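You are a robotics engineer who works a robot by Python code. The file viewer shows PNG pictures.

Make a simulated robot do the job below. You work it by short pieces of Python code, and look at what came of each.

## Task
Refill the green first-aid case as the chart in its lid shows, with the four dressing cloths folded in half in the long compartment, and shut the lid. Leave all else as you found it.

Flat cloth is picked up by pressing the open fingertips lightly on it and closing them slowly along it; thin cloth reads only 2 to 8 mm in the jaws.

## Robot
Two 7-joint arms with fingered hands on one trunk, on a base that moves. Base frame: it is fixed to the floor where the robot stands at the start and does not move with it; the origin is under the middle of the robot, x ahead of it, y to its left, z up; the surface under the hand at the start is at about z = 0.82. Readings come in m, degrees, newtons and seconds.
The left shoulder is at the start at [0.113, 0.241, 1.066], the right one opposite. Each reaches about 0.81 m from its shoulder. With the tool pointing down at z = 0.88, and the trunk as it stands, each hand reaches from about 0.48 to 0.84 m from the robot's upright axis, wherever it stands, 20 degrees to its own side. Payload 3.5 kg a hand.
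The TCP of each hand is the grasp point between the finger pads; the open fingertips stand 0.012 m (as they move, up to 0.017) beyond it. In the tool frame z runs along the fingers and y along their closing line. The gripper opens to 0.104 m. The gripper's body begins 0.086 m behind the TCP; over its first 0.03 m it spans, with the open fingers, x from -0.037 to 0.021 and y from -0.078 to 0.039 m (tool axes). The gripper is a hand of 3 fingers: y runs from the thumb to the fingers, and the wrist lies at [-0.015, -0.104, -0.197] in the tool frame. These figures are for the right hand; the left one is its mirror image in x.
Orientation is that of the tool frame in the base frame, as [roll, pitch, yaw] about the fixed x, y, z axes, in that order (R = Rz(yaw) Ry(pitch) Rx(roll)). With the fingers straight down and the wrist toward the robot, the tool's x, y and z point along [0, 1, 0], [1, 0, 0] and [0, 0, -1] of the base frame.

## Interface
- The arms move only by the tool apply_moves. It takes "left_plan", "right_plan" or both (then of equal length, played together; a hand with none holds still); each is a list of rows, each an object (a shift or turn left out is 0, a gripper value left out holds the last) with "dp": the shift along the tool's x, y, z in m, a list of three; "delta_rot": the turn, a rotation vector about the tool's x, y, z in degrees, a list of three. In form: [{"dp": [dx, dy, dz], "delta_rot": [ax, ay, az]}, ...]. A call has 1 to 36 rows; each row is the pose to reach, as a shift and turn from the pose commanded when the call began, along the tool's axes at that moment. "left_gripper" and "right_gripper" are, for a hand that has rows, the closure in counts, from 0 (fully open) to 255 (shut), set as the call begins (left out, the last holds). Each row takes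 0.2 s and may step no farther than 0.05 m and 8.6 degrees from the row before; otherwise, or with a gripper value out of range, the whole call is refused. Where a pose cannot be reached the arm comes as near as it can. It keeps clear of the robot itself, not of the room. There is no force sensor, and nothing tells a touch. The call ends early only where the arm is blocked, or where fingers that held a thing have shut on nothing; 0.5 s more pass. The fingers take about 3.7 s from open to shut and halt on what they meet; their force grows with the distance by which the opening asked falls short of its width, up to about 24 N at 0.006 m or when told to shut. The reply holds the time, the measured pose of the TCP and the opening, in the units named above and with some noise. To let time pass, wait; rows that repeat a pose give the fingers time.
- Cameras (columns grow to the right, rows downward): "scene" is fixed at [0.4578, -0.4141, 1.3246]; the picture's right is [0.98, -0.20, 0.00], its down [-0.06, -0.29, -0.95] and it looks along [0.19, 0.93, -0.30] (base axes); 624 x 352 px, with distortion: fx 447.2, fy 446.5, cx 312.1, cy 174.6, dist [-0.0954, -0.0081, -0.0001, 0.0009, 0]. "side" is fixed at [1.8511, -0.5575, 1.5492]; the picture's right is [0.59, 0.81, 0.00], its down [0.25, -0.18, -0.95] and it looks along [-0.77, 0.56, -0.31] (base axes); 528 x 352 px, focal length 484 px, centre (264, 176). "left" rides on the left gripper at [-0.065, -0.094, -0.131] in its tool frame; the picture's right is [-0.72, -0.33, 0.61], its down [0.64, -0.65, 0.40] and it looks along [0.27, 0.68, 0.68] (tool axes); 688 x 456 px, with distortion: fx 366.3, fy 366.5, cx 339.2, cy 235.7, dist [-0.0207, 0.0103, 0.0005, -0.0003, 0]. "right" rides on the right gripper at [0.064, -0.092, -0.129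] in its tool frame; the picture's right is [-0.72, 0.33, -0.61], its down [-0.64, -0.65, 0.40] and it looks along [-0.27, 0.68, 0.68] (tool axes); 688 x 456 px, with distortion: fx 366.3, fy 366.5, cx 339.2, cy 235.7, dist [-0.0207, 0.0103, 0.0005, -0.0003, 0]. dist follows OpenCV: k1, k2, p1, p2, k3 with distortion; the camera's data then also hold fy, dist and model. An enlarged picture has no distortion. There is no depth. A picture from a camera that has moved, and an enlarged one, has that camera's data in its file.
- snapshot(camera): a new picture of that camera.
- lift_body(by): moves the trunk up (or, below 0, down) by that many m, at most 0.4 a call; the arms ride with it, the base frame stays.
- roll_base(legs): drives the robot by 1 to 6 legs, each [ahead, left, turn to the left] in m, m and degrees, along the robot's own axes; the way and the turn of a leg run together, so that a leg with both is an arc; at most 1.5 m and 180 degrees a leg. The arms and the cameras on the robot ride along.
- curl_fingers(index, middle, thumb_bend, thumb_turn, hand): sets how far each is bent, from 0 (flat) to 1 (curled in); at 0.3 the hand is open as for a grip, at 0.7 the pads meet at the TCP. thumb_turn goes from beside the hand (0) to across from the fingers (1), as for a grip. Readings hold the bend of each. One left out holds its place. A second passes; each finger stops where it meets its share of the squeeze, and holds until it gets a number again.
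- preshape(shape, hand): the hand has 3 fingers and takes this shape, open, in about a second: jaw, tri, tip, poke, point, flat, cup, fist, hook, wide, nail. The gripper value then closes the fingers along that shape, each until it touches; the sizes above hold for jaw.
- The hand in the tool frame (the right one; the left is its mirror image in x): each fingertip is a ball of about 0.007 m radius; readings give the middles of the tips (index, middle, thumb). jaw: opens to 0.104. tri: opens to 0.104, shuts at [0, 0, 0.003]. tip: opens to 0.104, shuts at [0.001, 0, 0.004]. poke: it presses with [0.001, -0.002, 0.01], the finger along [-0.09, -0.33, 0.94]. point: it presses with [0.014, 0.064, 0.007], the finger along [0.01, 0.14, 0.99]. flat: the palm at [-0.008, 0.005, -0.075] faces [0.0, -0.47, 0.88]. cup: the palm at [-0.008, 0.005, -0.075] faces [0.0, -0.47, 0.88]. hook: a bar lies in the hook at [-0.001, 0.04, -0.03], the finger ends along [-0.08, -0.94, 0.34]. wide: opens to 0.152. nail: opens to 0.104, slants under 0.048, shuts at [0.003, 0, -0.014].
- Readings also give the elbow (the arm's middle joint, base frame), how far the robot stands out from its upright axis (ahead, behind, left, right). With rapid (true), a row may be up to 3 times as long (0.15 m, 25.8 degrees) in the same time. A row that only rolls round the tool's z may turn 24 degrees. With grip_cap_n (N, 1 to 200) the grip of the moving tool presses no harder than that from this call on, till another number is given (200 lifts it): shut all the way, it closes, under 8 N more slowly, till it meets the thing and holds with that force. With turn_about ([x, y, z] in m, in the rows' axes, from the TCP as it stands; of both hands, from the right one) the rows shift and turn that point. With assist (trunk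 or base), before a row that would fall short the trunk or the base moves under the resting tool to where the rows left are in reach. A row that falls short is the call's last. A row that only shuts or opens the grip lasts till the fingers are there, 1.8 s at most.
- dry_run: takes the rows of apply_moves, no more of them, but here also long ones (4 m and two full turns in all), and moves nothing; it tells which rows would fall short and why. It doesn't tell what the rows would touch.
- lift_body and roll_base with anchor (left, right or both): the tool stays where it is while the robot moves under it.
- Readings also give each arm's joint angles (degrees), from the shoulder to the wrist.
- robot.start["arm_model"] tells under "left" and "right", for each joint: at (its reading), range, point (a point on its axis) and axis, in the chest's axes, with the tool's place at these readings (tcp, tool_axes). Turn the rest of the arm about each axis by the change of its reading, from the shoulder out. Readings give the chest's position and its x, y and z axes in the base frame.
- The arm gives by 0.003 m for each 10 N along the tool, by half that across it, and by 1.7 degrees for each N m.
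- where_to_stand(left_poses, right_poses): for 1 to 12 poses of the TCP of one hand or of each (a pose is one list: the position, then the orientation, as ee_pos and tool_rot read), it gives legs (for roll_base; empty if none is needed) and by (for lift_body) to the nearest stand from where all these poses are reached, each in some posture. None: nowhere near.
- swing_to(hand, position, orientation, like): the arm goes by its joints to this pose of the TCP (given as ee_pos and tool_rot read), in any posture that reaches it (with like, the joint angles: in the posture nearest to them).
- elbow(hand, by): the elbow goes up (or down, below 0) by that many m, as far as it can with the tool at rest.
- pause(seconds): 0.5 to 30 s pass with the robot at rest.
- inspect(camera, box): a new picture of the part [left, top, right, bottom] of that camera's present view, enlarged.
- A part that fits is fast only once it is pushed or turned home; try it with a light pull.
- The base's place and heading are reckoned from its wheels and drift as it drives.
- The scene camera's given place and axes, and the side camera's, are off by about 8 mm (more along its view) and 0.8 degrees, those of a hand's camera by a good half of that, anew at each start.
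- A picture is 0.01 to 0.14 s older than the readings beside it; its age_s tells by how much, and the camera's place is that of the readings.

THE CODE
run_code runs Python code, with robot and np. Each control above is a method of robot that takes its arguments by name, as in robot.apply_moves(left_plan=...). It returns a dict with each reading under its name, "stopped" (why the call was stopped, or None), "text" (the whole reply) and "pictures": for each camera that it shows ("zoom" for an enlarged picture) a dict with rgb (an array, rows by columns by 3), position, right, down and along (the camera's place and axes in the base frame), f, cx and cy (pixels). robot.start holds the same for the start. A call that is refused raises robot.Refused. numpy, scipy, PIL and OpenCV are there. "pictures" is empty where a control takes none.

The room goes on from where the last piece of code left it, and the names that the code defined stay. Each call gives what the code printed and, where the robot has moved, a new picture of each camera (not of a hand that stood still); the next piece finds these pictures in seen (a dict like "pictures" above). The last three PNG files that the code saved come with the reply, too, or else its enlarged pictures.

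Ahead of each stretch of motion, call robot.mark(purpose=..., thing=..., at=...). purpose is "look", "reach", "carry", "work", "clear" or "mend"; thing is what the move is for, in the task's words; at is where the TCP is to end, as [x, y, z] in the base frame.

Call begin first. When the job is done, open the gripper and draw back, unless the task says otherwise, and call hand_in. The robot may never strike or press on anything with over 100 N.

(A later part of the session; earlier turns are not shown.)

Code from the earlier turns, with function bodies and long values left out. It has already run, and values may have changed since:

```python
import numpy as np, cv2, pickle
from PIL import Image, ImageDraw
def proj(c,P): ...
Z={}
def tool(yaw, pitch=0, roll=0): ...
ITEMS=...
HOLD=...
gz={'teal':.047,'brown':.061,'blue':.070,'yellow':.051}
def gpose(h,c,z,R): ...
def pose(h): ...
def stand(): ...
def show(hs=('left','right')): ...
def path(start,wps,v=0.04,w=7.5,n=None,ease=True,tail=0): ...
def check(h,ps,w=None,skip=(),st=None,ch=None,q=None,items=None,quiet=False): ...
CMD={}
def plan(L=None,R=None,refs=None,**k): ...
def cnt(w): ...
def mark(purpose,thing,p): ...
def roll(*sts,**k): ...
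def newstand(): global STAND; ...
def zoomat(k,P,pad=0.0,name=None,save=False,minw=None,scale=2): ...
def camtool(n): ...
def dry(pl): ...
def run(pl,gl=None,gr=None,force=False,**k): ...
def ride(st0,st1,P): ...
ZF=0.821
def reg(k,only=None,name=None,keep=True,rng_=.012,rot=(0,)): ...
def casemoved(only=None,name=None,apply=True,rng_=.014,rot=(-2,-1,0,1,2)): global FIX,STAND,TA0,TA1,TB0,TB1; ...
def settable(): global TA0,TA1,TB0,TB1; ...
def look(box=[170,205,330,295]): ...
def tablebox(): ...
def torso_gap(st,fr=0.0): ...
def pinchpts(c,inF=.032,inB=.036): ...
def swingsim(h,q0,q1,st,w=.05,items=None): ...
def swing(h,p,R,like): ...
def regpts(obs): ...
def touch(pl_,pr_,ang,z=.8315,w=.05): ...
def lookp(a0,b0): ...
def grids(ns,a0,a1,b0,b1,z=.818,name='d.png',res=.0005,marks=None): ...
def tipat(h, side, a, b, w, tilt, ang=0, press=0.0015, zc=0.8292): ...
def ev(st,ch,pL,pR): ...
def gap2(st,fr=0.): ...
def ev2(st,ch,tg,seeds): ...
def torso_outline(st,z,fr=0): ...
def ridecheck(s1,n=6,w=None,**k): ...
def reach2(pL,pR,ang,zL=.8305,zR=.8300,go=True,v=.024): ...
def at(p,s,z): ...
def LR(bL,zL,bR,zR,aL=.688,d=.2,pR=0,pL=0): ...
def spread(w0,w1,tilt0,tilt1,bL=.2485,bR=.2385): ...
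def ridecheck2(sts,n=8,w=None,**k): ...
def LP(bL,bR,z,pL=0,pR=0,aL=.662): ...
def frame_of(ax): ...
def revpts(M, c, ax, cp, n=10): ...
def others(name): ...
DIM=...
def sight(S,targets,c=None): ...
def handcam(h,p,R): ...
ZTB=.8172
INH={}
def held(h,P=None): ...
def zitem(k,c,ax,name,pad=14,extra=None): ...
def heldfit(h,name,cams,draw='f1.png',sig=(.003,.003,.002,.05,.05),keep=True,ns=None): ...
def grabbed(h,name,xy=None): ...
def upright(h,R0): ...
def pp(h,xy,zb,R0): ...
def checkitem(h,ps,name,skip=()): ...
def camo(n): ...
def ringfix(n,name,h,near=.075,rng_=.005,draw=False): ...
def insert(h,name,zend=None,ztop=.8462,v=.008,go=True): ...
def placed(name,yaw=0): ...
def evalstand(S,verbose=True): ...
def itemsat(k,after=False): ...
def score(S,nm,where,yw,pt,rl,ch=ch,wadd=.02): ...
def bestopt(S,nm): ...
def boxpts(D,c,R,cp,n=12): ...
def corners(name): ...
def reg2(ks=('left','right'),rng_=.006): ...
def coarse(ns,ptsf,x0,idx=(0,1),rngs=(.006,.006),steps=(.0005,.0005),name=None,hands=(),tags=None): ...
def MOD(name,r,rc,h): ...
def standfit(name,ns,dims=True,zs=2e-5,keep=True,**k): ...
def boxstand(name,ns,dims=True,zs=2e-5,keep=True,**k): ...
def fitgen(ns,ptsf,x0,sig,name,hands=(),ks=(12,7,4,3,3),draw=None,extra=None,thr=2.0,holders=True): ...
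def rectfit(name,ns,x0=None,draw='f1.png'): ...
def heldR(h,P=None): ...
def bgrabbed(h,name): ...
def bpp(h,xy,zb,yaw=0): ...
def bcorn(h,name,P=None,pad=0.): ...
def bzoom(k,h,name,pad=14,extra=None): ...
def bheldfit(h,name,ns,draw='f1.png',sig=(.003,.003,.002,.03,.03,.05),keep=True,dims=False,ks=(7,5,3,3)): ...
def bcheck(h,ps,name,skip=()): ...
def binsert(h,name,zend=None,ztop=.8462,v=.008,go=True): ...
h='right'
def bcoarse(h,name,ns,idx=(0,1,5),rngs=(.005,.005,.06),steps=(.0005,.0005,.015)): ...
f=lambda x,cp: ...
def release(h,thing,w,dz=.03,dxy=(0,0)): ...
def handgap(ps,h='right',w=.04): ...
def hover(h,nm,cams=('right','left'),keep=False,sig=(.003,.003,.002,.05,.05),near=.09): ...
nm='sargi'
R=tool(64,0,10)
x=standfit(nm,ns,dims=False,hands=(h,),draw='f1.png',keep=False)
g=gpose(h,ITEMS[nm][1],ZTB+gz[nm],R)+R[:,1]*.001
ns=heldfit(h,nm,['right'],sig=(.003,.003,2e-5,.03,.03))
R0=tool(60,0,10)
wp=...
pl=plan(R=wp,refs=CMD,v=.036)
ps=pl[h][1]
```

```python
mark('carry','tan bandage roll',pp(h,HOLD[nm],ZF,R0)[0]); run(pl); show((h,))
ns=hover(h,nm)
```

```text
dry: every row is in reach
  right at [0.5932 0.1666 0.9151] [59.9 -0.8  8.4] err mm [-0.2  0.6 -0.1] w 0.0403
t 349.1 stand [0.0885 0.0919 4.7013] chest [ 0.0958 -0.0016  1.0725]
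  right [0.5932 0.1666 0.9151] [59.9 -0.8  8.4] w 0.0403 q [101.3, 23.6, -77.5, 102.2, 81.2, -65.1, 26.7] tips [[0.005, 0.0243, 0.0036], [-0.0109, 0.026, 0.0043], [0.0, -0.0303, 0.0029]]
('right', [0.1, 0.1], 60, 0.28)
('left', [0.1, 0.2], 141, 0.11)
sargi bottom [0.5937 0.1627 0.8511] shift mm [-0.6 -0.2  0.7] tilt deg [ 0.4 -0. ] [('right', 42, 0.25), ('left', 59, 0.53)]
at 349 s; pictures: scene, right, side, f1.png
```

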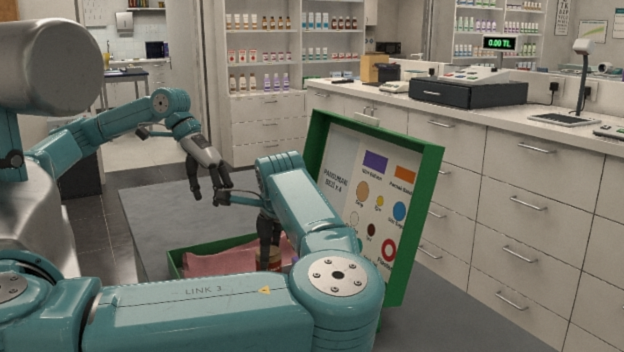

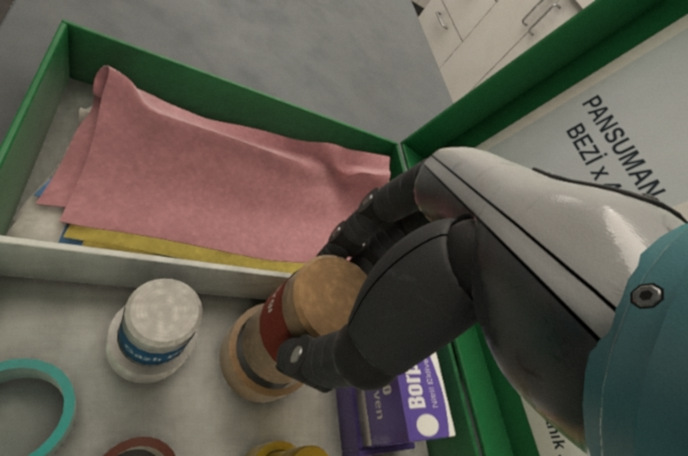

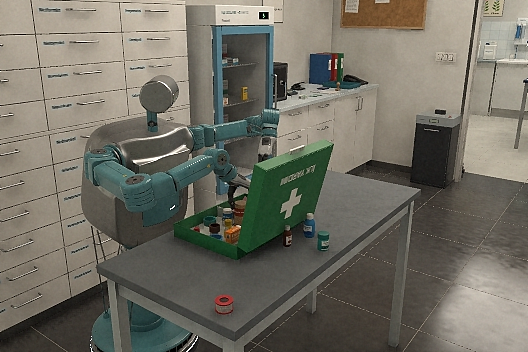

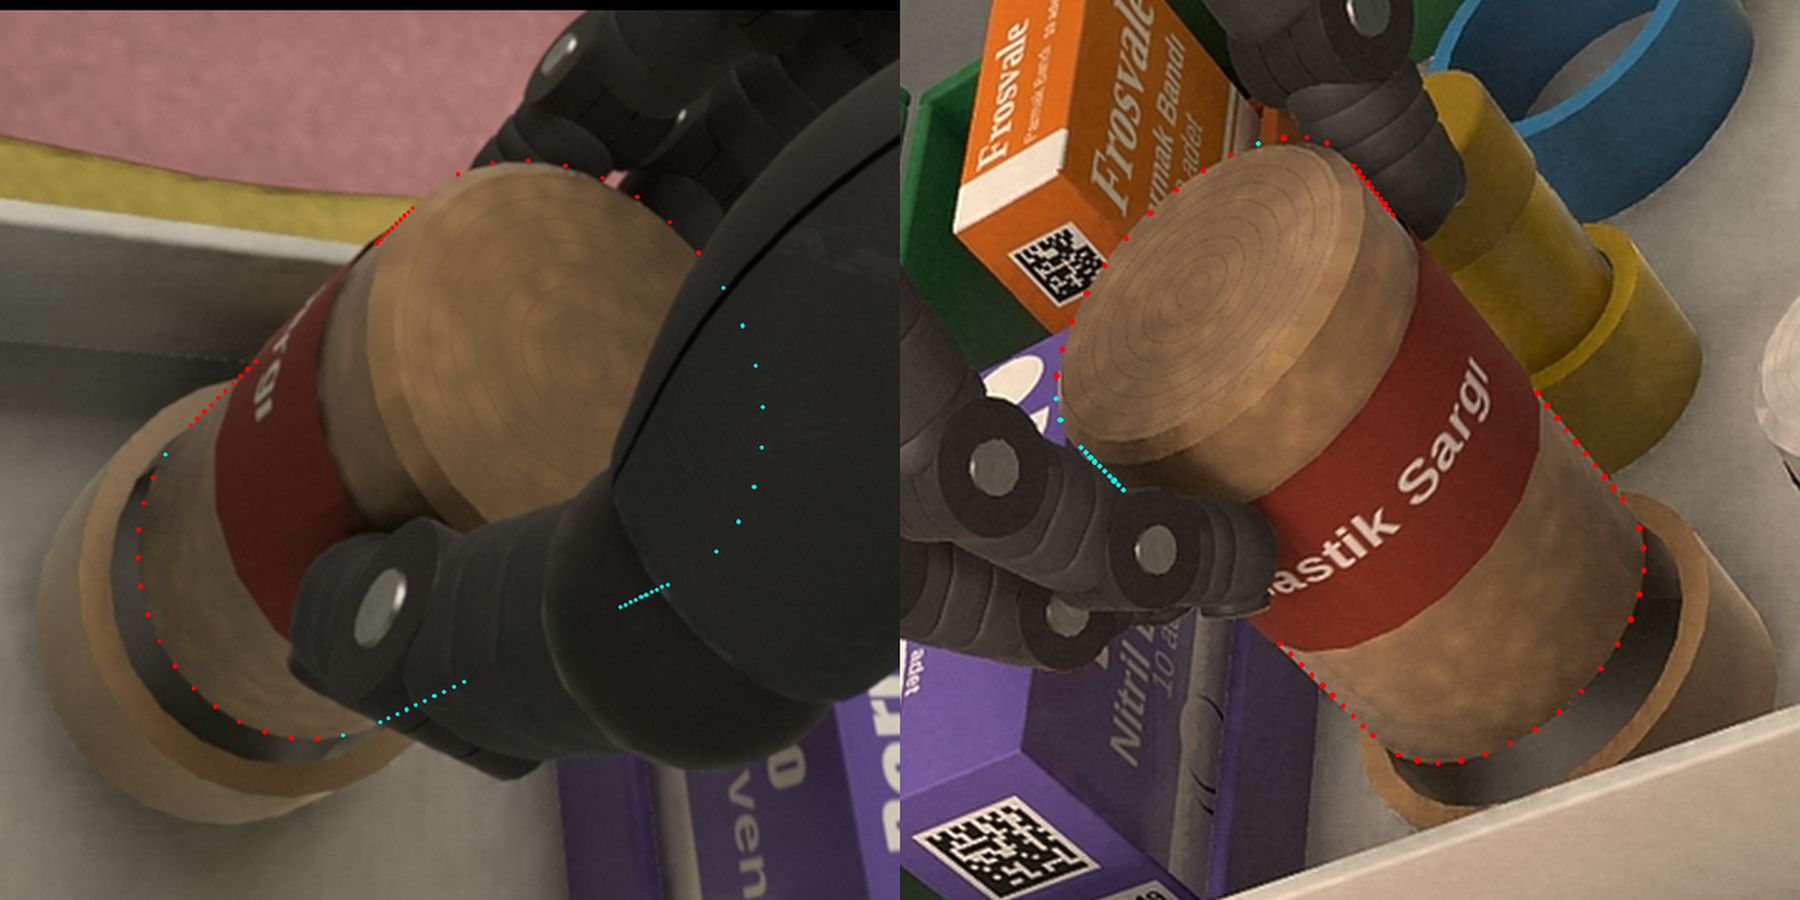

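```python
heldfit(h,nm,None,ns=ns,keep=True,draw=None)
insert(h,nm,zend=ZF+.0003); show((h,))
ns=hover(h,nm,sig=(.003,.003,.002,.01,.01))
```

```text
sargi bottom [0.5937 0.1627 0.8511] shift mm [-0.6 -0.2  0.7] tilt deg [ 0.4 -0. ] [('right', 42, 0.25), ('left', 59, 0.53)]
  right: n=7 ikerr=0.0000 margin=(41, 1) hand=(0.0159, 'case', 6) arm=(0.1538, 'case', 6) self=(0.054, 0) qend=[ 98.  24. -79. 103.  77. -63.  27.]
  dry: every row is in reach
  right at [0.5928 0.167  0.8855] [59.9 -0.7  7.9] err mm [-0.6  0.6  0.2] w 0.0391
bottom [0.5939 0.1629 0.8216]
t 350.8 stand [0.0885 0.0919 4.7013] chest [ 0.0959 -0.0017  1.0725]
  right [0.5928 0.167  0.8855] [59.9 -0.7  7.9] w 0.0391 q [98.2, 23.9, -79.4, 103.0, 77.3, -62.9, 27.1] tips [[0.0075, 0.0238, 0.0035], [-0.0109, 0.026, 0.0043], [0.0, -0.0303, 0.0029]]
('right', [0.2, 0.0], 43, 0.26)
('left', [0.1, 0.1], 121, 0.12)
sargi bottom [0.5933 0.1632 0.821 ] shift mm [-0.6  0.3 -0.6] tilt deg [0.5 0.1] [('right', 22, 0.23), ('left', 31, 0.41)]
at 351 s; pictures: scene, right, side, f1.png
```

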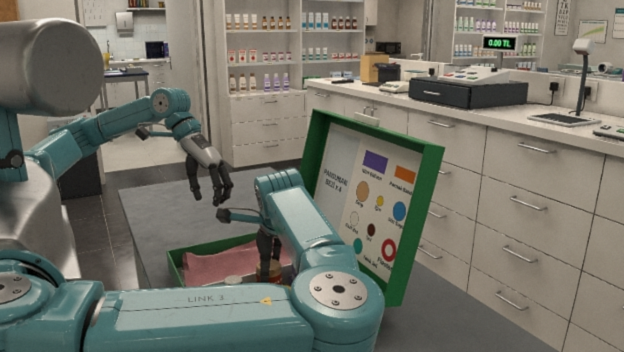

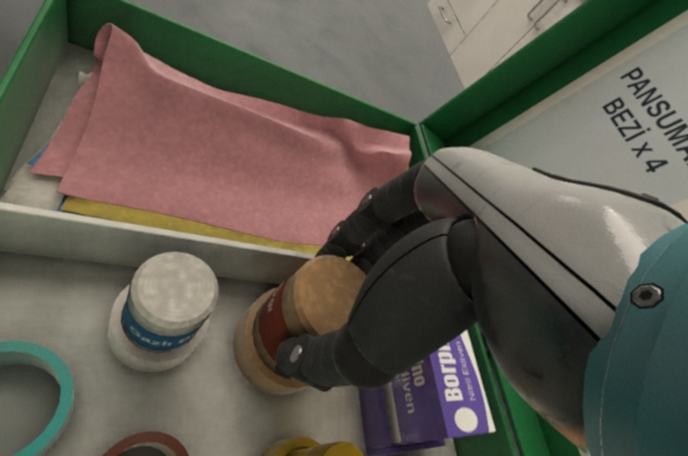

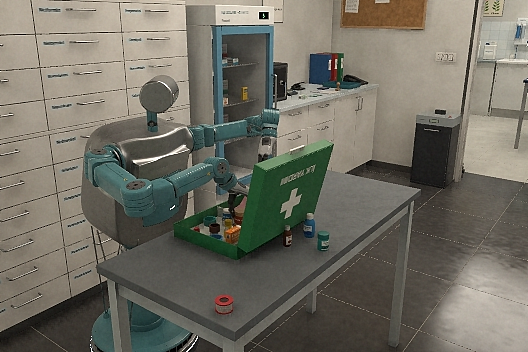

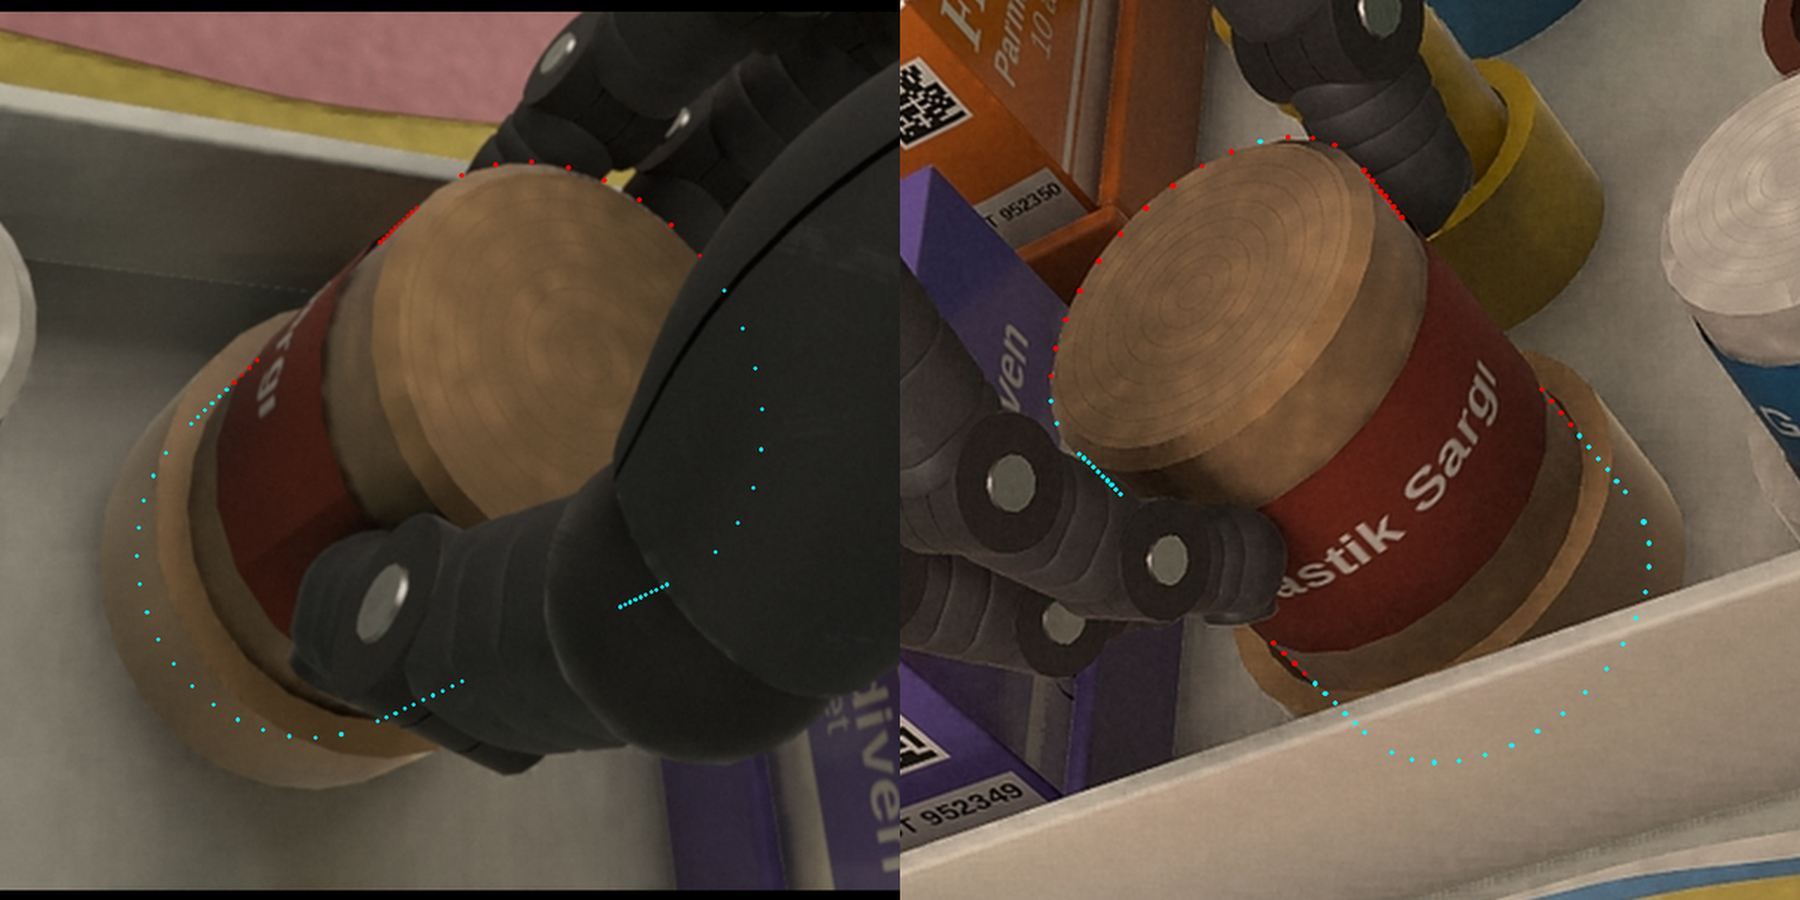

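```python
placed(nm); INH.pop(h); S=stand()
for pt,rl in((0,0),(0,10),(0,20),(-10,0),(-10,10),(-20,0),(-15,15),(10,10)):
    print(pt,rl,'pick',[(y,round(float(score(S,'flaster',0,y,pt,rl)))) for y in(-40,-20,0,20,40)],'place',[(y,round(float(score(S,'flaster',1,y,pt,rl)))) for y in(-20,0,15,30,40)])
```

```text
0 0 pick [(-40, 20), (-20, 30), (0, 26), (20, 8), (40, -99)] place [(-20, 2), (0, -98), (15, -98), (30, -98), (40, -50)]
0 10 pick [(-40, 39), (-20, 36), (0, 18), (20, -99), (40, -99)] place [(-20, -50), (0, -98), (15, -98), (30, -98), (40, -50)]
0 20 pick [(-40, 46), (-20, 39), (0, 7), (20, -99), (40, -99)] place [(-20, -50), (0, -98), (15, -98), (30, -50), (40, -51)]
-10 0 pick [(-40, -99), (-20, -99), (0, -99), (20, -99), (40, -99)] place [(-20, -50), (0, 7), (15, 6), (30, 6), (40, 7)]
-10 10 pick [(-40, 10), (-20, -99), (0, -99), (20, -99), (40, -99)] place [(-20, -50), (0, 3), (15, 4), (30, 7), (40, -50)]
-20 0 pick [(-40, -99), (-20, -99), (0, -99), (20, -99), (40, -99)] place [(-20, -50), (0, 14), (15, 14), (30, 15), (40, 16)]
-15 15 pick [(-40, -99), (-20, -99), (0, -99), (20, -99), (40, -99)] place [(-20, -51), (0, 5), (15, 8), (30, 13), (40, -50)]
10 10 pick [(-40, 44), (-20, 48), (0, 48), (20, 14), (40, -99)] place [(-20, -50), (0, -99), (15, -99), (30, -50), (40, -51)]
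at 351 s; pictures: none, as the robot has not moved
```

```python
release(h,'tan bandage roll',.06,dz=.034,dxy=(-.001,-.002))
nm='flaster'; gz[nm]=.016; R=tool(-15,0,0); g=gpose(h,ITEMS[nm][1],ZTB+gz[nm],R)+R[:,1]*.001
pl=plan(R=[(np.array([.60,.125,.936]),tool(54,0,8)),(np.array([.64,-.02,.945]),tool(33,0,6)),(np.array([.74,-.17,.925]),tool(5,0,3)),(g+[-.025,.006,.052],tool(-13,0,0)),(g+[0,0,.036],R)],refs=CMD,v=.042)
check(h,pl[h][1],w=.069); dry(pl); print(np.array([P[0] for P in pl[h][1]]).round(3))
check(h,path(pl[h][1][-1],[(g,R)]),w=.069,skip=(nm,))
```

```text
right: n=3 ikerr=0.0000 margin=(41, 0) hand=(0.0024, 'sargi', 0) arm=(0.1538, 'case', 0) self=(0.055, 0) qend=[101.  24. -77. 103.  81. -66.  27.]
  dry: every row is in reach
  right at [0.5918 0.1652 0.9194] [59.9 -0.7  7.9] err mm [-0.6  0.8  0.1] w 0.0598
  right: n=15 ikerr=0.0000 margin=(28, 4) hand=(0.0211, 'flaster', 14) arm=(0.1666, 'lid', 14) self=(0.06, 0) qend=[101.  37. -79.  50.  61. -63.  36.]
  dry: every row is in reach
[[ 0.596  0.145  0.929]
 [ 0.604  0.108  0.938]
 [ 0.613  0.07   0.942]
 [ 0.623  0.032  0.944]
 [ 0.634 -0.005  0.945]
 [ 0.649 -0.042  0.944]
 [ 0.667 -0.076  0.942]
 [ 0.688 -0.11   0.938]
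 [ 0.711 -0.141  0.932]
 [ 0.738 -0.168  0.925]
 [ 0.769 -0.192  0.918]
 [ 0.802 -0.211  0.908]
 [ 0.836 -0.226  0.895]
 [ 0.861 -0.234  0.882]
 [ 0.872 -0.236  0.874]]
  right: n=3 ikerr=0.0001 margin=(48, 0) hand=(0.009, 'table', 2) arm=(0.1651, 'table', 2) self=(0.074, 0) qend=[ 98.  37. -81.  50.  61. -59.  38.]
at 353 s; pictures: scene, right, side
```

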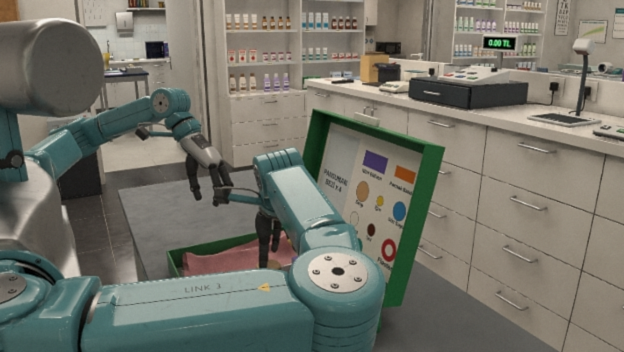

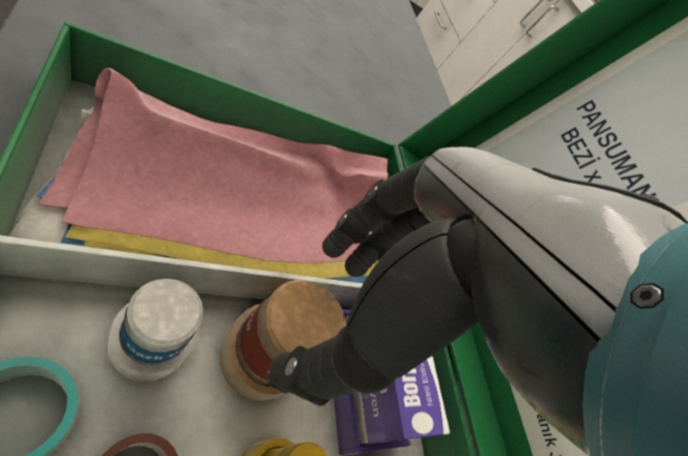

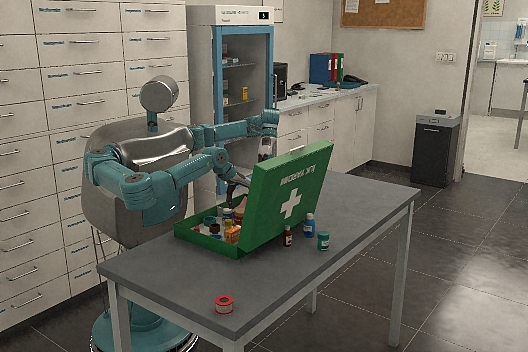

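```python
mark('reach','red tape spool',g); run(pl,None,cnt(.07)); show((h,))
ns=[zoomat('right',corners(nm),14),zoomat('side',corners(nm),4)]
def spoolpts(x,cp,ax=np.array([0,0,1.])):
    # x: bottom centre(3), flange r, hole r, height
    c=x[:3]; r,rh,H=x[3:6]; F=frame_of(ax); q=F.T@(cp-c); ph=np.arctan2(q[1],q[0]); P=[];Pt=[]
    for rr,z,t in((r,H,np.linspace(0,2*np.pi,36,endpoint=False)),(rh,H,np.linspace(0,2*np.pi,24,endpoint=False)),(r,0,ph+np.linspace(-1.15,1.15,18))):
        f=lambda t:np.c_[rr*np.cos(t),rr*np.sin(t),z+0*t]; P.append(f(t)); Pt.append(f(t+.01))
    P=np.vstack(P)@F.T+c; return P,np.vstack(Pt)@F.T+c,np.array(['s']*len(P))
x0=coarse(ns[:1],spoolpts,np.r_[ITEMS[nm][1],ZTB,.024,.012,.028],name=nm,hands=(h,),rngs=(.007,.007))
x,info,sd=fitgen(ns[:1],spoolpts,x0,[.01,.01,2e-5,.002,.002,.003],nm,hands=(h,),ks=(9,6,4,3),draw='f1.png'); print(x0.round(4),x.round(4),info,(sd*1e3).round(2))
Image.fromarray(Z[ns[1]]['rgb']).resize((1056,704)).save('f2.png')
```

```text
dry: every row is in reach
  right at [ 0.8714 -0.2354  0.8746] [-14.8  -0.1   0. ] err mm [-0.6  0.3  0.4] w 0.0706
t 356.3 stand [0.0885 0.0919 4.7013] chest [ 0.0961 -0.0016  1.0719]
  right [ 0.8714 -0.2354  0.8746] [-14.8  -0.1   0. ] w 0.0706 q [101.6, 37.3, -80.4, 50.2, 62.1, -63.2, 36.4] tips [[0.0065, 0.0418, 0.0039], [-0.0104, 0.0425, 0.0043], [-0.0002, -0.043, 0.003]]
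[ 0.8739 -0.2389  0.8172  0.024   0.012   0.028 ] [ 0.8739 -0.2389  0.8172  0.0238  0.0122  0.0275] [('right', 61, 0.21)] [0.05 0.07 0.05 0.03 0.11]
at 356 s; pictures: scene, right, side, f1.png, f2.png
```

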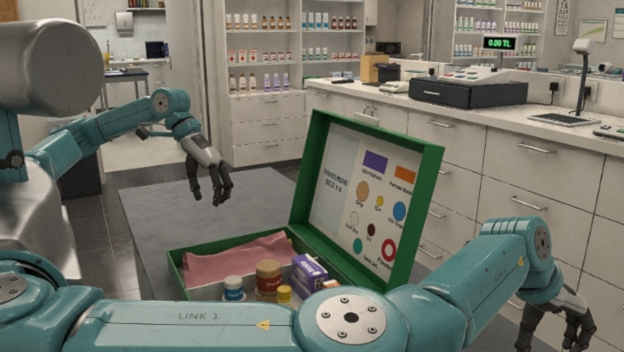

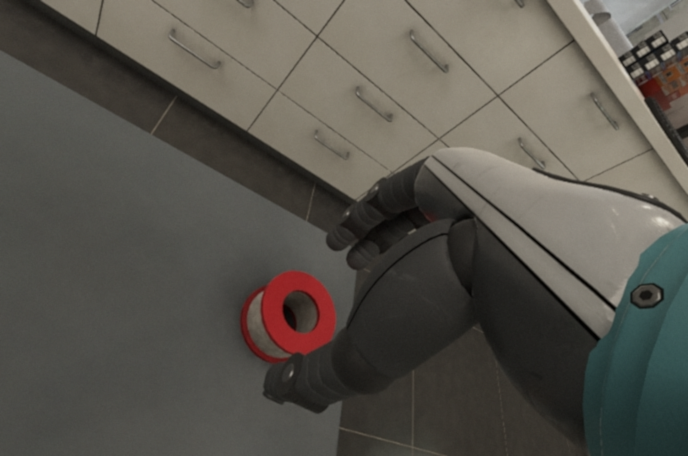

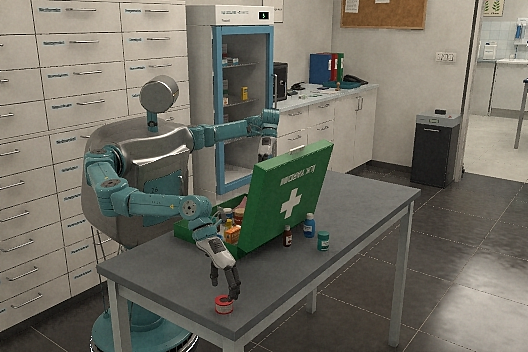

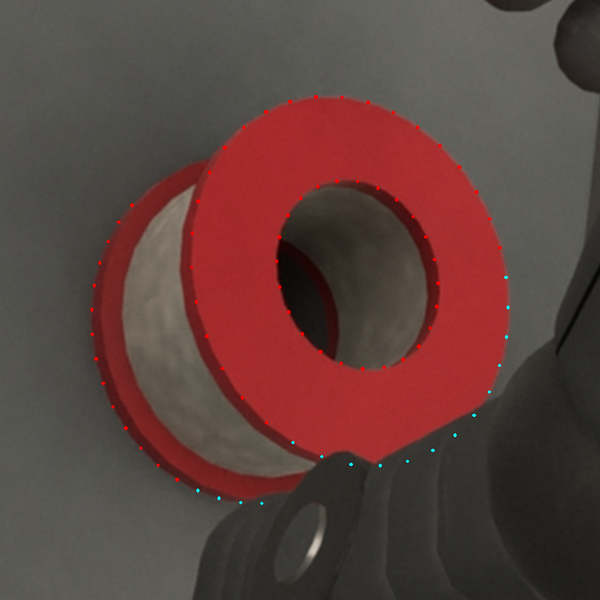

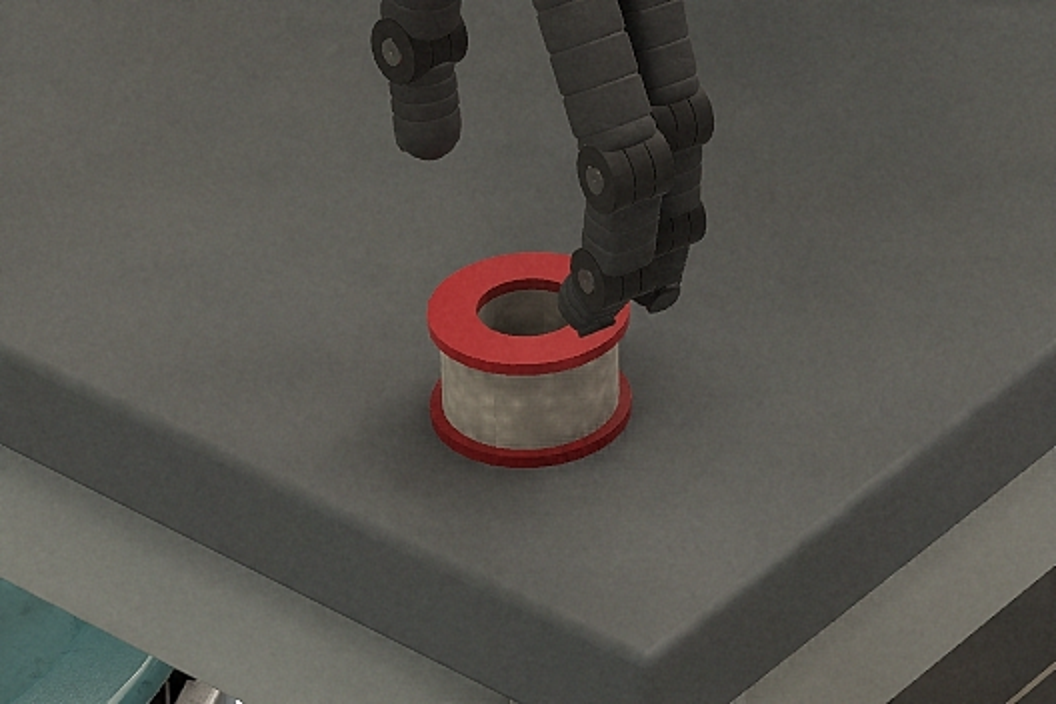

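```python
ITEMS[nm][1]=tuple(x[:2]); DIM[nm]=[.0238,.0238,.0275]; gz[nm]=.0148; g=gpose(h,ITEMS[nm][1],ZTB+gz[nm],R)+R[:,1]*.001
pl=plan(R=[(g,R)],refs=CMD,v=.018); check(h,pl[h][1],w=.07,skip=(nm,)); run(pl)
run(plan(R=[(g,R)],refs=CMD,n=1),None,255,grip_cap_n=15); show((h,))
grabbed(h,nm)
def spoolfit(h,ns,sig=(.003,.003,.002,.05,.05),keep=True,draw='f1.png'):
    c,ax=held(h); f=lambda x,cp:spoolpts(np.r_[x[:3],.0238,.0122,.0275],cp,np.r_[x[3:5],1]/np.linalg.norm(np.r_[x[3:5],1]))
    x0=coarse(ns,f,np.r_[c,ax[:2]/ax[2]],name='flaster',hands=(h,),rngs=(.003,.003))
    x,info,sd=fitgen(ns,f,x0,sig,'flaster',hands=('left','right'),ks=(7,5,3,3),draw=draw)
    a=np.r_[x[3:5],1.]; a/=np.linalg.norm(a); p,R=pose(h)
    print('spool bottom',x[:3].round(4),'shift mm',((x[:3]-c)*1e3).round(1),'tilt deg',np.degrees(x[3:]).round(1),info)
    if keep: INH[h]=(R.T@(x[:3]-p),R.T@a)
ns=[zitem('right',*held(h),nm,14)]; spoolfit(h,ns,sig=(.003,.003,.0007,.03,.03))
zoomat('side',corners(nm),8,'z2',True)
```

```text
right: n=4 ikerr=0.0000 margin=(45, 3) hand=(0.0078, 'table', 3) arm=(0.1632, 'table', 3) self=(0.072, 2) qend=[ 98.  36. -80.  47.  61. -59.  37.]
  dry: every row is in reach
  right at [ 0.8756 -0.2358  0.8377] [-14.8   0.   -0.1] err mm [0.1 1.  0.7] w 0.0706
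  dry: every row is in reach
  right at [ 0.8755 -0.2357  0.8376] [-14.8   0.   -0.1] err mm [0.  1.1 0.6] w 0.0363
t 359.6 stand [0.0885 0.0919 4.7013] chest [ 0.0961 -0.0016  1.0719]
  right [ 0.8755 -0.2357  0.8376] [-14.8   0.   -0.1] w 0.0363 q [97.7, 35.9, -80.1, 47.5, 60.8, -58.9, 36.5] tips [[0.006, 0.0221, 0.0042], [-0.0101, 0.0242, 0.0039], [0.0, -0.0307, 0.0032]]
spool bottom [ 0.8702 -0.2376  0.8178] shift mm [-3.7  1.3  0.6] tilt deg [ 0.4 -0.6] [('right', 36, 0.2)]
at 360 s; pictures: scene, right, side, f1.png, z2.png
```

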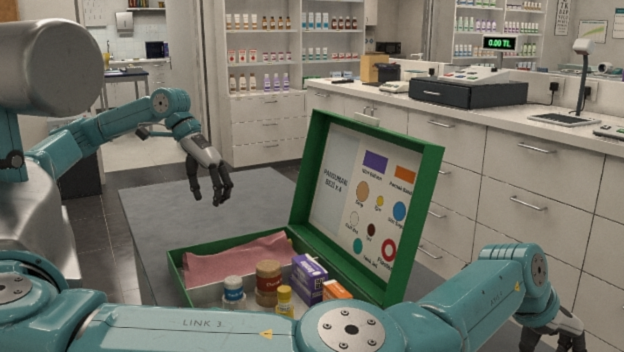

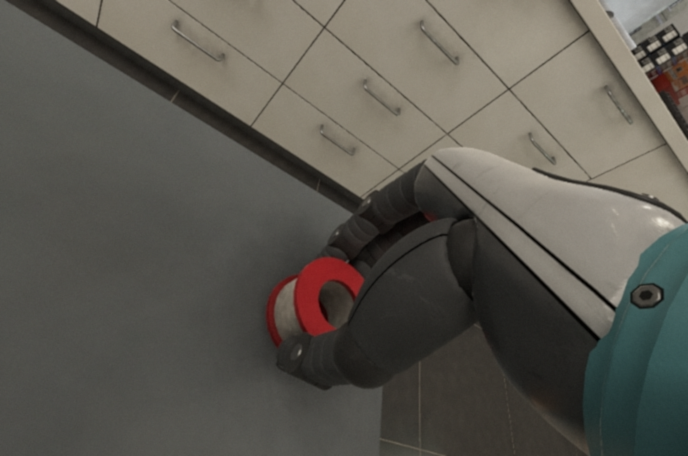

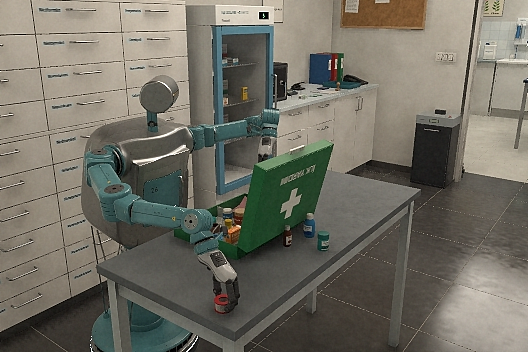

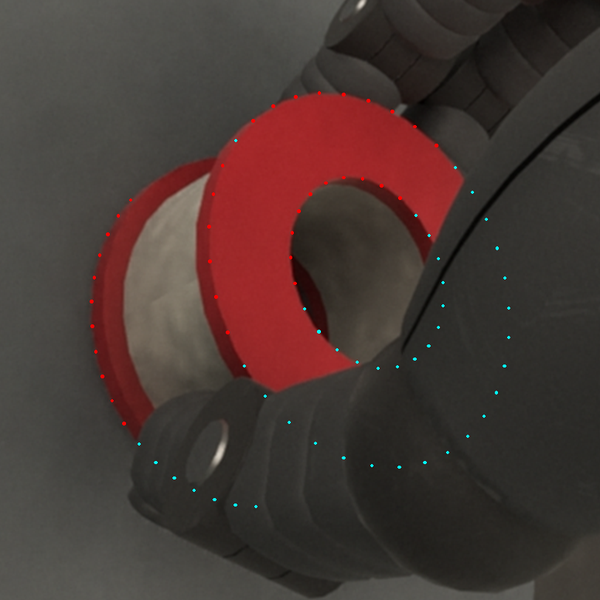

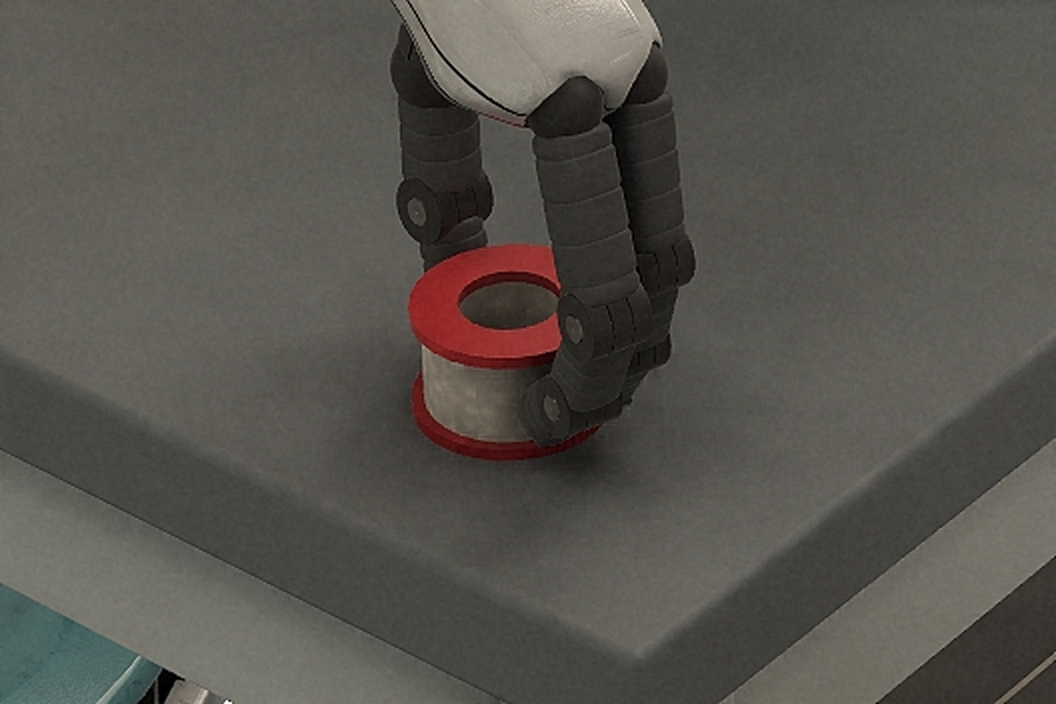

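```python
S0=stand(); PL=pose('left'); tgt=np.r_[HOLD['flaster'],.85]
for S in [(0.0,-.05,10),(-.02,-.08,10),(0.,-.1,15),(0,-.15,20),(0,-.17,22),(.02,-.2,25),(0,-.2,20),(.02,-.25,30),(.05,-.28,35),(.05,-.33,40),(.1,-.36,45)]:
    p,R=ride(S0,S,PL); c=handcam('left',p,R); uv=proj(c,tgt[None])[0]
    print(S,[(y,round(float(score(S,'flaster',1,y,0,0)))) for y in(0,10,20,30)],'left',p.round(3),uv.round(0),gap2(S),ride(S0,S,pose('right'))[0].round(3))
```

```text
(0.0, -0.05, 10) [(0, 10), (10, 17), (20, 23), (30, 21)] left [0.423 0.266 0.975] [396. 119.] (np.float64(0.21), np.float64(0.219)) [ 0.814 -0.303  0.838]
(-0.02, -0.08, 10) [(0, 13), (10, 19), (20, 26), (30, 21)] left [0.403 0.236 0.975] [377. 146.] (np.float64(0.23), np.float64(0.226)) [ 0.794 -0.333  0.838]
(0.0, -0.1, 15) [(0, 8), (10, 14), (20, 21), (30, 21)] left [0.394 0.252 0.975] [389. 125.] (np.float64(0.201), np.float64(0.2)) [ 0.833 -0.282  0.838]
(0, -0.15, 20) [(0, 14), (10, 13), (20, 19), (30, 21)] left [0.362 0.235 0.975] [378. 132.] (np.float64(0.192), np.float64(0.186)) [ 0.846 -0.258  0.838]
(0, -0.17, 22) [(0, 14), (10, 13), (20, 19), (30, 21)] left [0.348 0.227 0.975] [373. 134.] (np.float64(0.19), np.float64(0.182)) [ 0.849 -0.249  0.838]
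(0.02, -0.2, 25) [(0, 11), (10, 10), (20, 16), (30, 21)] left [0.347 0.215 0.975] [378. 136.] (np.float64(0.165), np.float64(0.157)) [ 0.872 -0.234  0.838]
(0, -0.2, 20) [(0, 13), (10, 16), (20, 20), (30, 21)] left [0.362 0.185 0.975] [365. 170.] (np.float64(0.193), np.float64(0.177)) [ 0.846 -0.308  0.838]
(0.02, -0.25, 30) [(0, 15), (10, 17), (20, 16), (30, 21)] left [0.31  0.192 0.975] [361. 142.] (np.float64(0.16), np.float64(0.154)) [ 0.871 -0.21   0.838]
(0.05, -0.28, 35) [(0, -98), (10, 13), (20, 12), (30, 18)] left [0.3   0.185 0.975] [368. 134.] (np.float64(0.127), np.float64(0.124)) [ 0.895 -0.166  0.838]
(0.05, -0.33, 40) [(0, -98), (10, 14), (20, 13), (30, 18)] left [0.259 0.155 0.975] [349. 138.] (np.float64(0.132), np.float64(0.13)) [ 0.882 -0.143  0.838]
(0.1, -0.36, 45) [(0, -98), (10, 12), (20, 14), (30, 13)] left [0.265 0.141 0.975] [361. 136.] (np.float64(0.091), np.float64(0.089)) [ 0.912 -0.101  0.838]
at 360 s; pictures: none, as the robot has not moved
```

```python
SM=(0.0,-.21,23); R0=tool(24,0,0)
mark('carry','red tape spool',pp(h,HOLD[nm],ZF,R0)[0])
pl=plan(R=[(CMD[h][0]+[-.004,0,.03],CMD[h][1]),(CMD[h][0]+[-.035,.012,.07],tool(-11,0,0))],refs=CMD,v=.03); check(h,pl[h][1],w=.046,skip=(nm,)); run(pl)
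ridecheck2([SM],skip=(nm,))
```

```text
right: n=5 ikerr=0.0000 margin=(46, 0) hand=(0.0204, 'table', 0) arm=(0.1674, 'lid', 0) self=(0.073, 0) qend=[103.  45. -78.  66.  62. -69.  39.]
  dry: every row is in reach
  right at [ 0.8407 -0.2242  0.9078] [-11.2   0.3  -0.1] err mm [0.2 0.6 0.8] w 0.0361
left (0.0968, 'case') [0.341 0.193 0.975]
right (0.0788, 'table') [ 0.813 -0.274  0.908]
gap 0.131
at 361 s; pictures: scene, right, side
```

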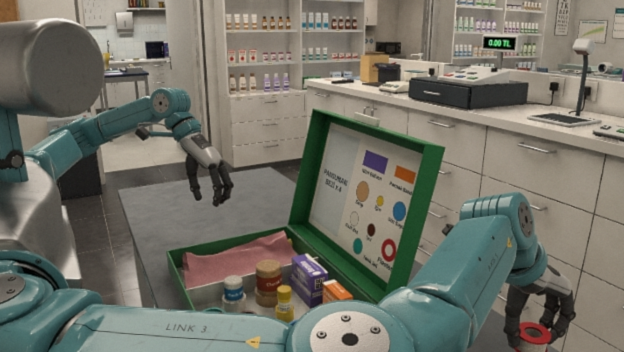

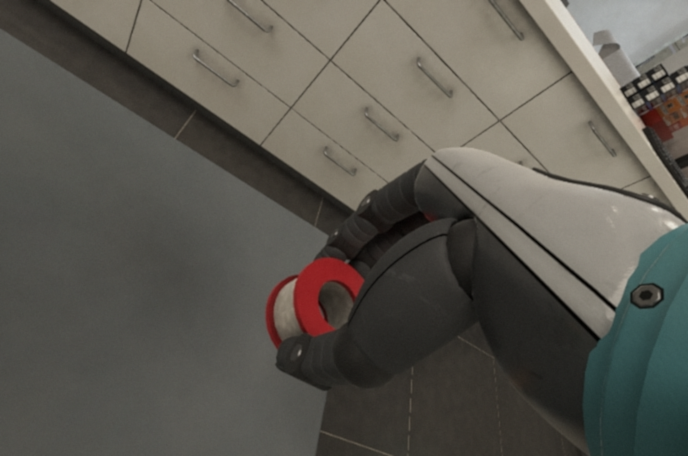

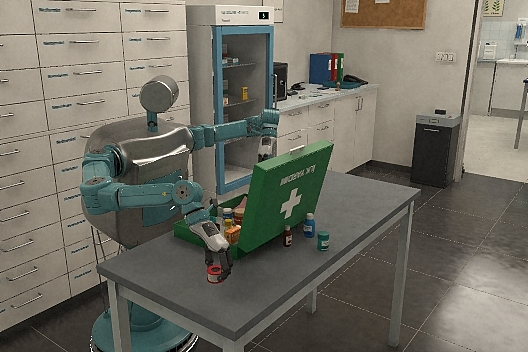

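```python
r=roll(SM); print(r['stopped']); newstand(); show()
reg('left')
```

```text
[[-0.1589, -0.2731, 18.3]] -> [-0.0026 -0.2129 22.7013]
None
t 363.4 stand [-0.0026 -0.2129 22.7013] chest [0.0947 0.0018 1.072 ]
  left [0.3382 0.1911 0.9753] [-39.3  -0.    0.3] w 0.0391 q [106.7, 70.6, -70.5, 117.4, 108.9, -72.2, -13.6] tips [[-0.0058, 0.0269, 0.0033], [0.0108, 0.0271, 0.0036], [0.0001, -0.0281, 0.0026]]
  right [ 0.8077 -0.2781  0.9076] [ 6.8  0.2 -0.1] w 0.0359 q [103.7, 44.7, -79.6, 65.9, 62.3, -68.7, 39.5] tips [[0.006, 0.0221, 0.0042], [-0.0116, 0.0229, 0.0034], [-0.001, -0.0318, 0.0026]]
p99 left 126 hand shift mm [-2.6  8.   0. ] deg 0.59 med px 0.12
at 363 s; pictures: scene, right, left, side, 1070_zoom.png
```

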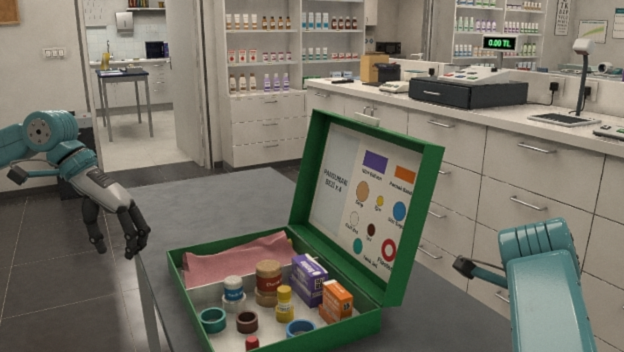

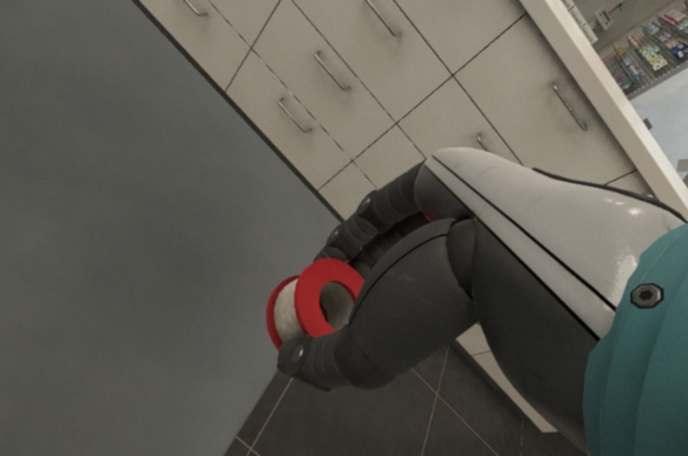

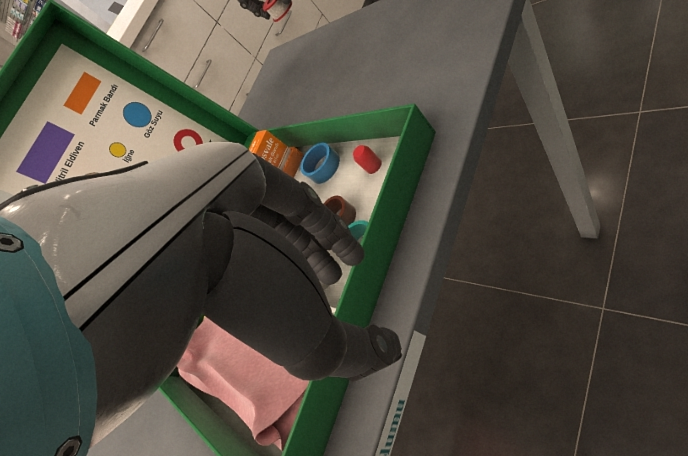

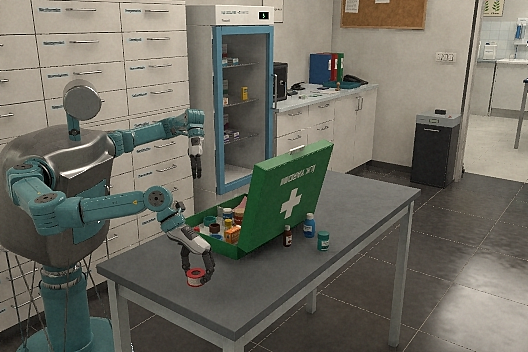

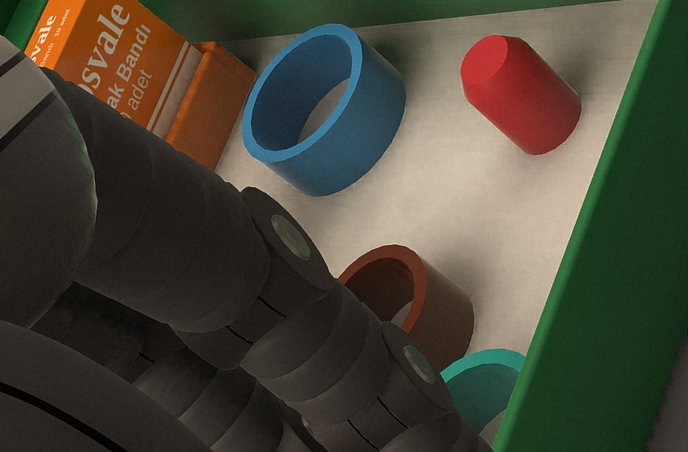

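```python
R0=tool(24,0,0)
wp=[pp(h,(.68,-.165),.895,tool(14,0,0)),pp(h,(.545,-.03),.893,tool(23,0,0)),pp(h,(.5095,.022),.882,R0),pp(h,HOLD[nm],.872,R0),pp(h,HOLD[nm],.862,R0)]
pl=plan(R=wp,v=.038); ps=pl[h][1]
check(h,ps,w=.046,skip=(nm,)); checkitem(h,ps,nm); print(np.array([held(h,P)[0] for P in ps]).round(3)); print(handgap(ps))
check(h,path(ps[-1],[pp(h,HOLD[nm],ZF,R0)]),w=.058,skip=(nm,),q=check(h,ps,quiet=True))
```

```text
right: n=14 ikerr=0.0000 margin=(23, 11) hand=(0.0252, 'case', 13) arm=(0.1711, 'case', 13) self=(0.034, 12) qend=[105.  12. -88.  99.  53. -90.  85.]
  item (0.0146, 'case', 13)
[[ 0.791 -0.257  0.889]
 [ 0.763 -0.236  0.891]
 [ 0.736 -0.214  0.893]
 [ 0.71  -0.192  0.894]
 [ 0.684 -0.168  0.895]
 [ 0.658 -0.145  0.895]
 [ 0.632 -0.122  0.895]
 [ 0.607 -0.098  0.895]
 [ 0.583 -0.073  0.894]
 [ 0.559 -0.047  0.893]
 [ 0.537 -0.02   0.892]
 [ 0.518  0.008  0.888]
 [ 0.508  0.026  0.874]
 [ 0.507  0.027  0.862]]
0.086
  right: n=3 ikerr=0.0000 margin=(26, 0) hand=(0.0119, 'table', 2) arm=(0.1303, 'case', 2) self=(0.035, 0) qend=[101.  12. -91.  99.  49. -87.  88.]
at 363 s; pictures: none, as the robot has not moved
```

```python
run(pl); show((h,))
RP=np.array([[HOLD[nm][0]+i*.03,HOLD[nm][1]+j*.03,.83] for i in(-1,1) for j in(-1,1)]+[[.6,.03,.843],[.524,.11,.843]])
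ns=[zitem(k,*held(h),nm,10,RP) for k in('right','left')]
for i,n in enumerate(ns): print(ringfix(n,nm,h,near=.13,rng_=.008,draw=f'g{i}.png'))
spoolfit(h,ns,keep=False)
```

```text
dry: every row is in reach
  right at [0.5094 0.031  0.8818] [24.19  0.6  -0.4 ] err mm [-0.8 -0.4 -0.1] w 0.0354
t 366.8 stand [-0.0011 -0.2088 23.2875] chest [0.0946 0.002  1.0727]
  right [0.5094 0.031  0.8818] [24.19  0.6  -0.4 ] w 0.0354 q [102.7, 12.1, -85.5, 99.4, 50.9, -91.4, 84.2] tips [[0.006, 0.0221, 0.0042], [-0.0116, 0.0229, 0.0034], [0.0002, -0.031, 0.0032]]
('right', [0.3, -0.3], 151, 0.24)
('left', [-0.1, -0.0], 88, 0.06)
spool bottom [0.5067 0.0261 0.8619] shift mm [ 0.  -0.1 -0. ] tilt deg [-0.6 -0.6] [('right', 36, 0.3), ('left', 56, 0.23)]
at 367 s; pictures: scene, right, side, g0.png, g1.png, f1.png
```

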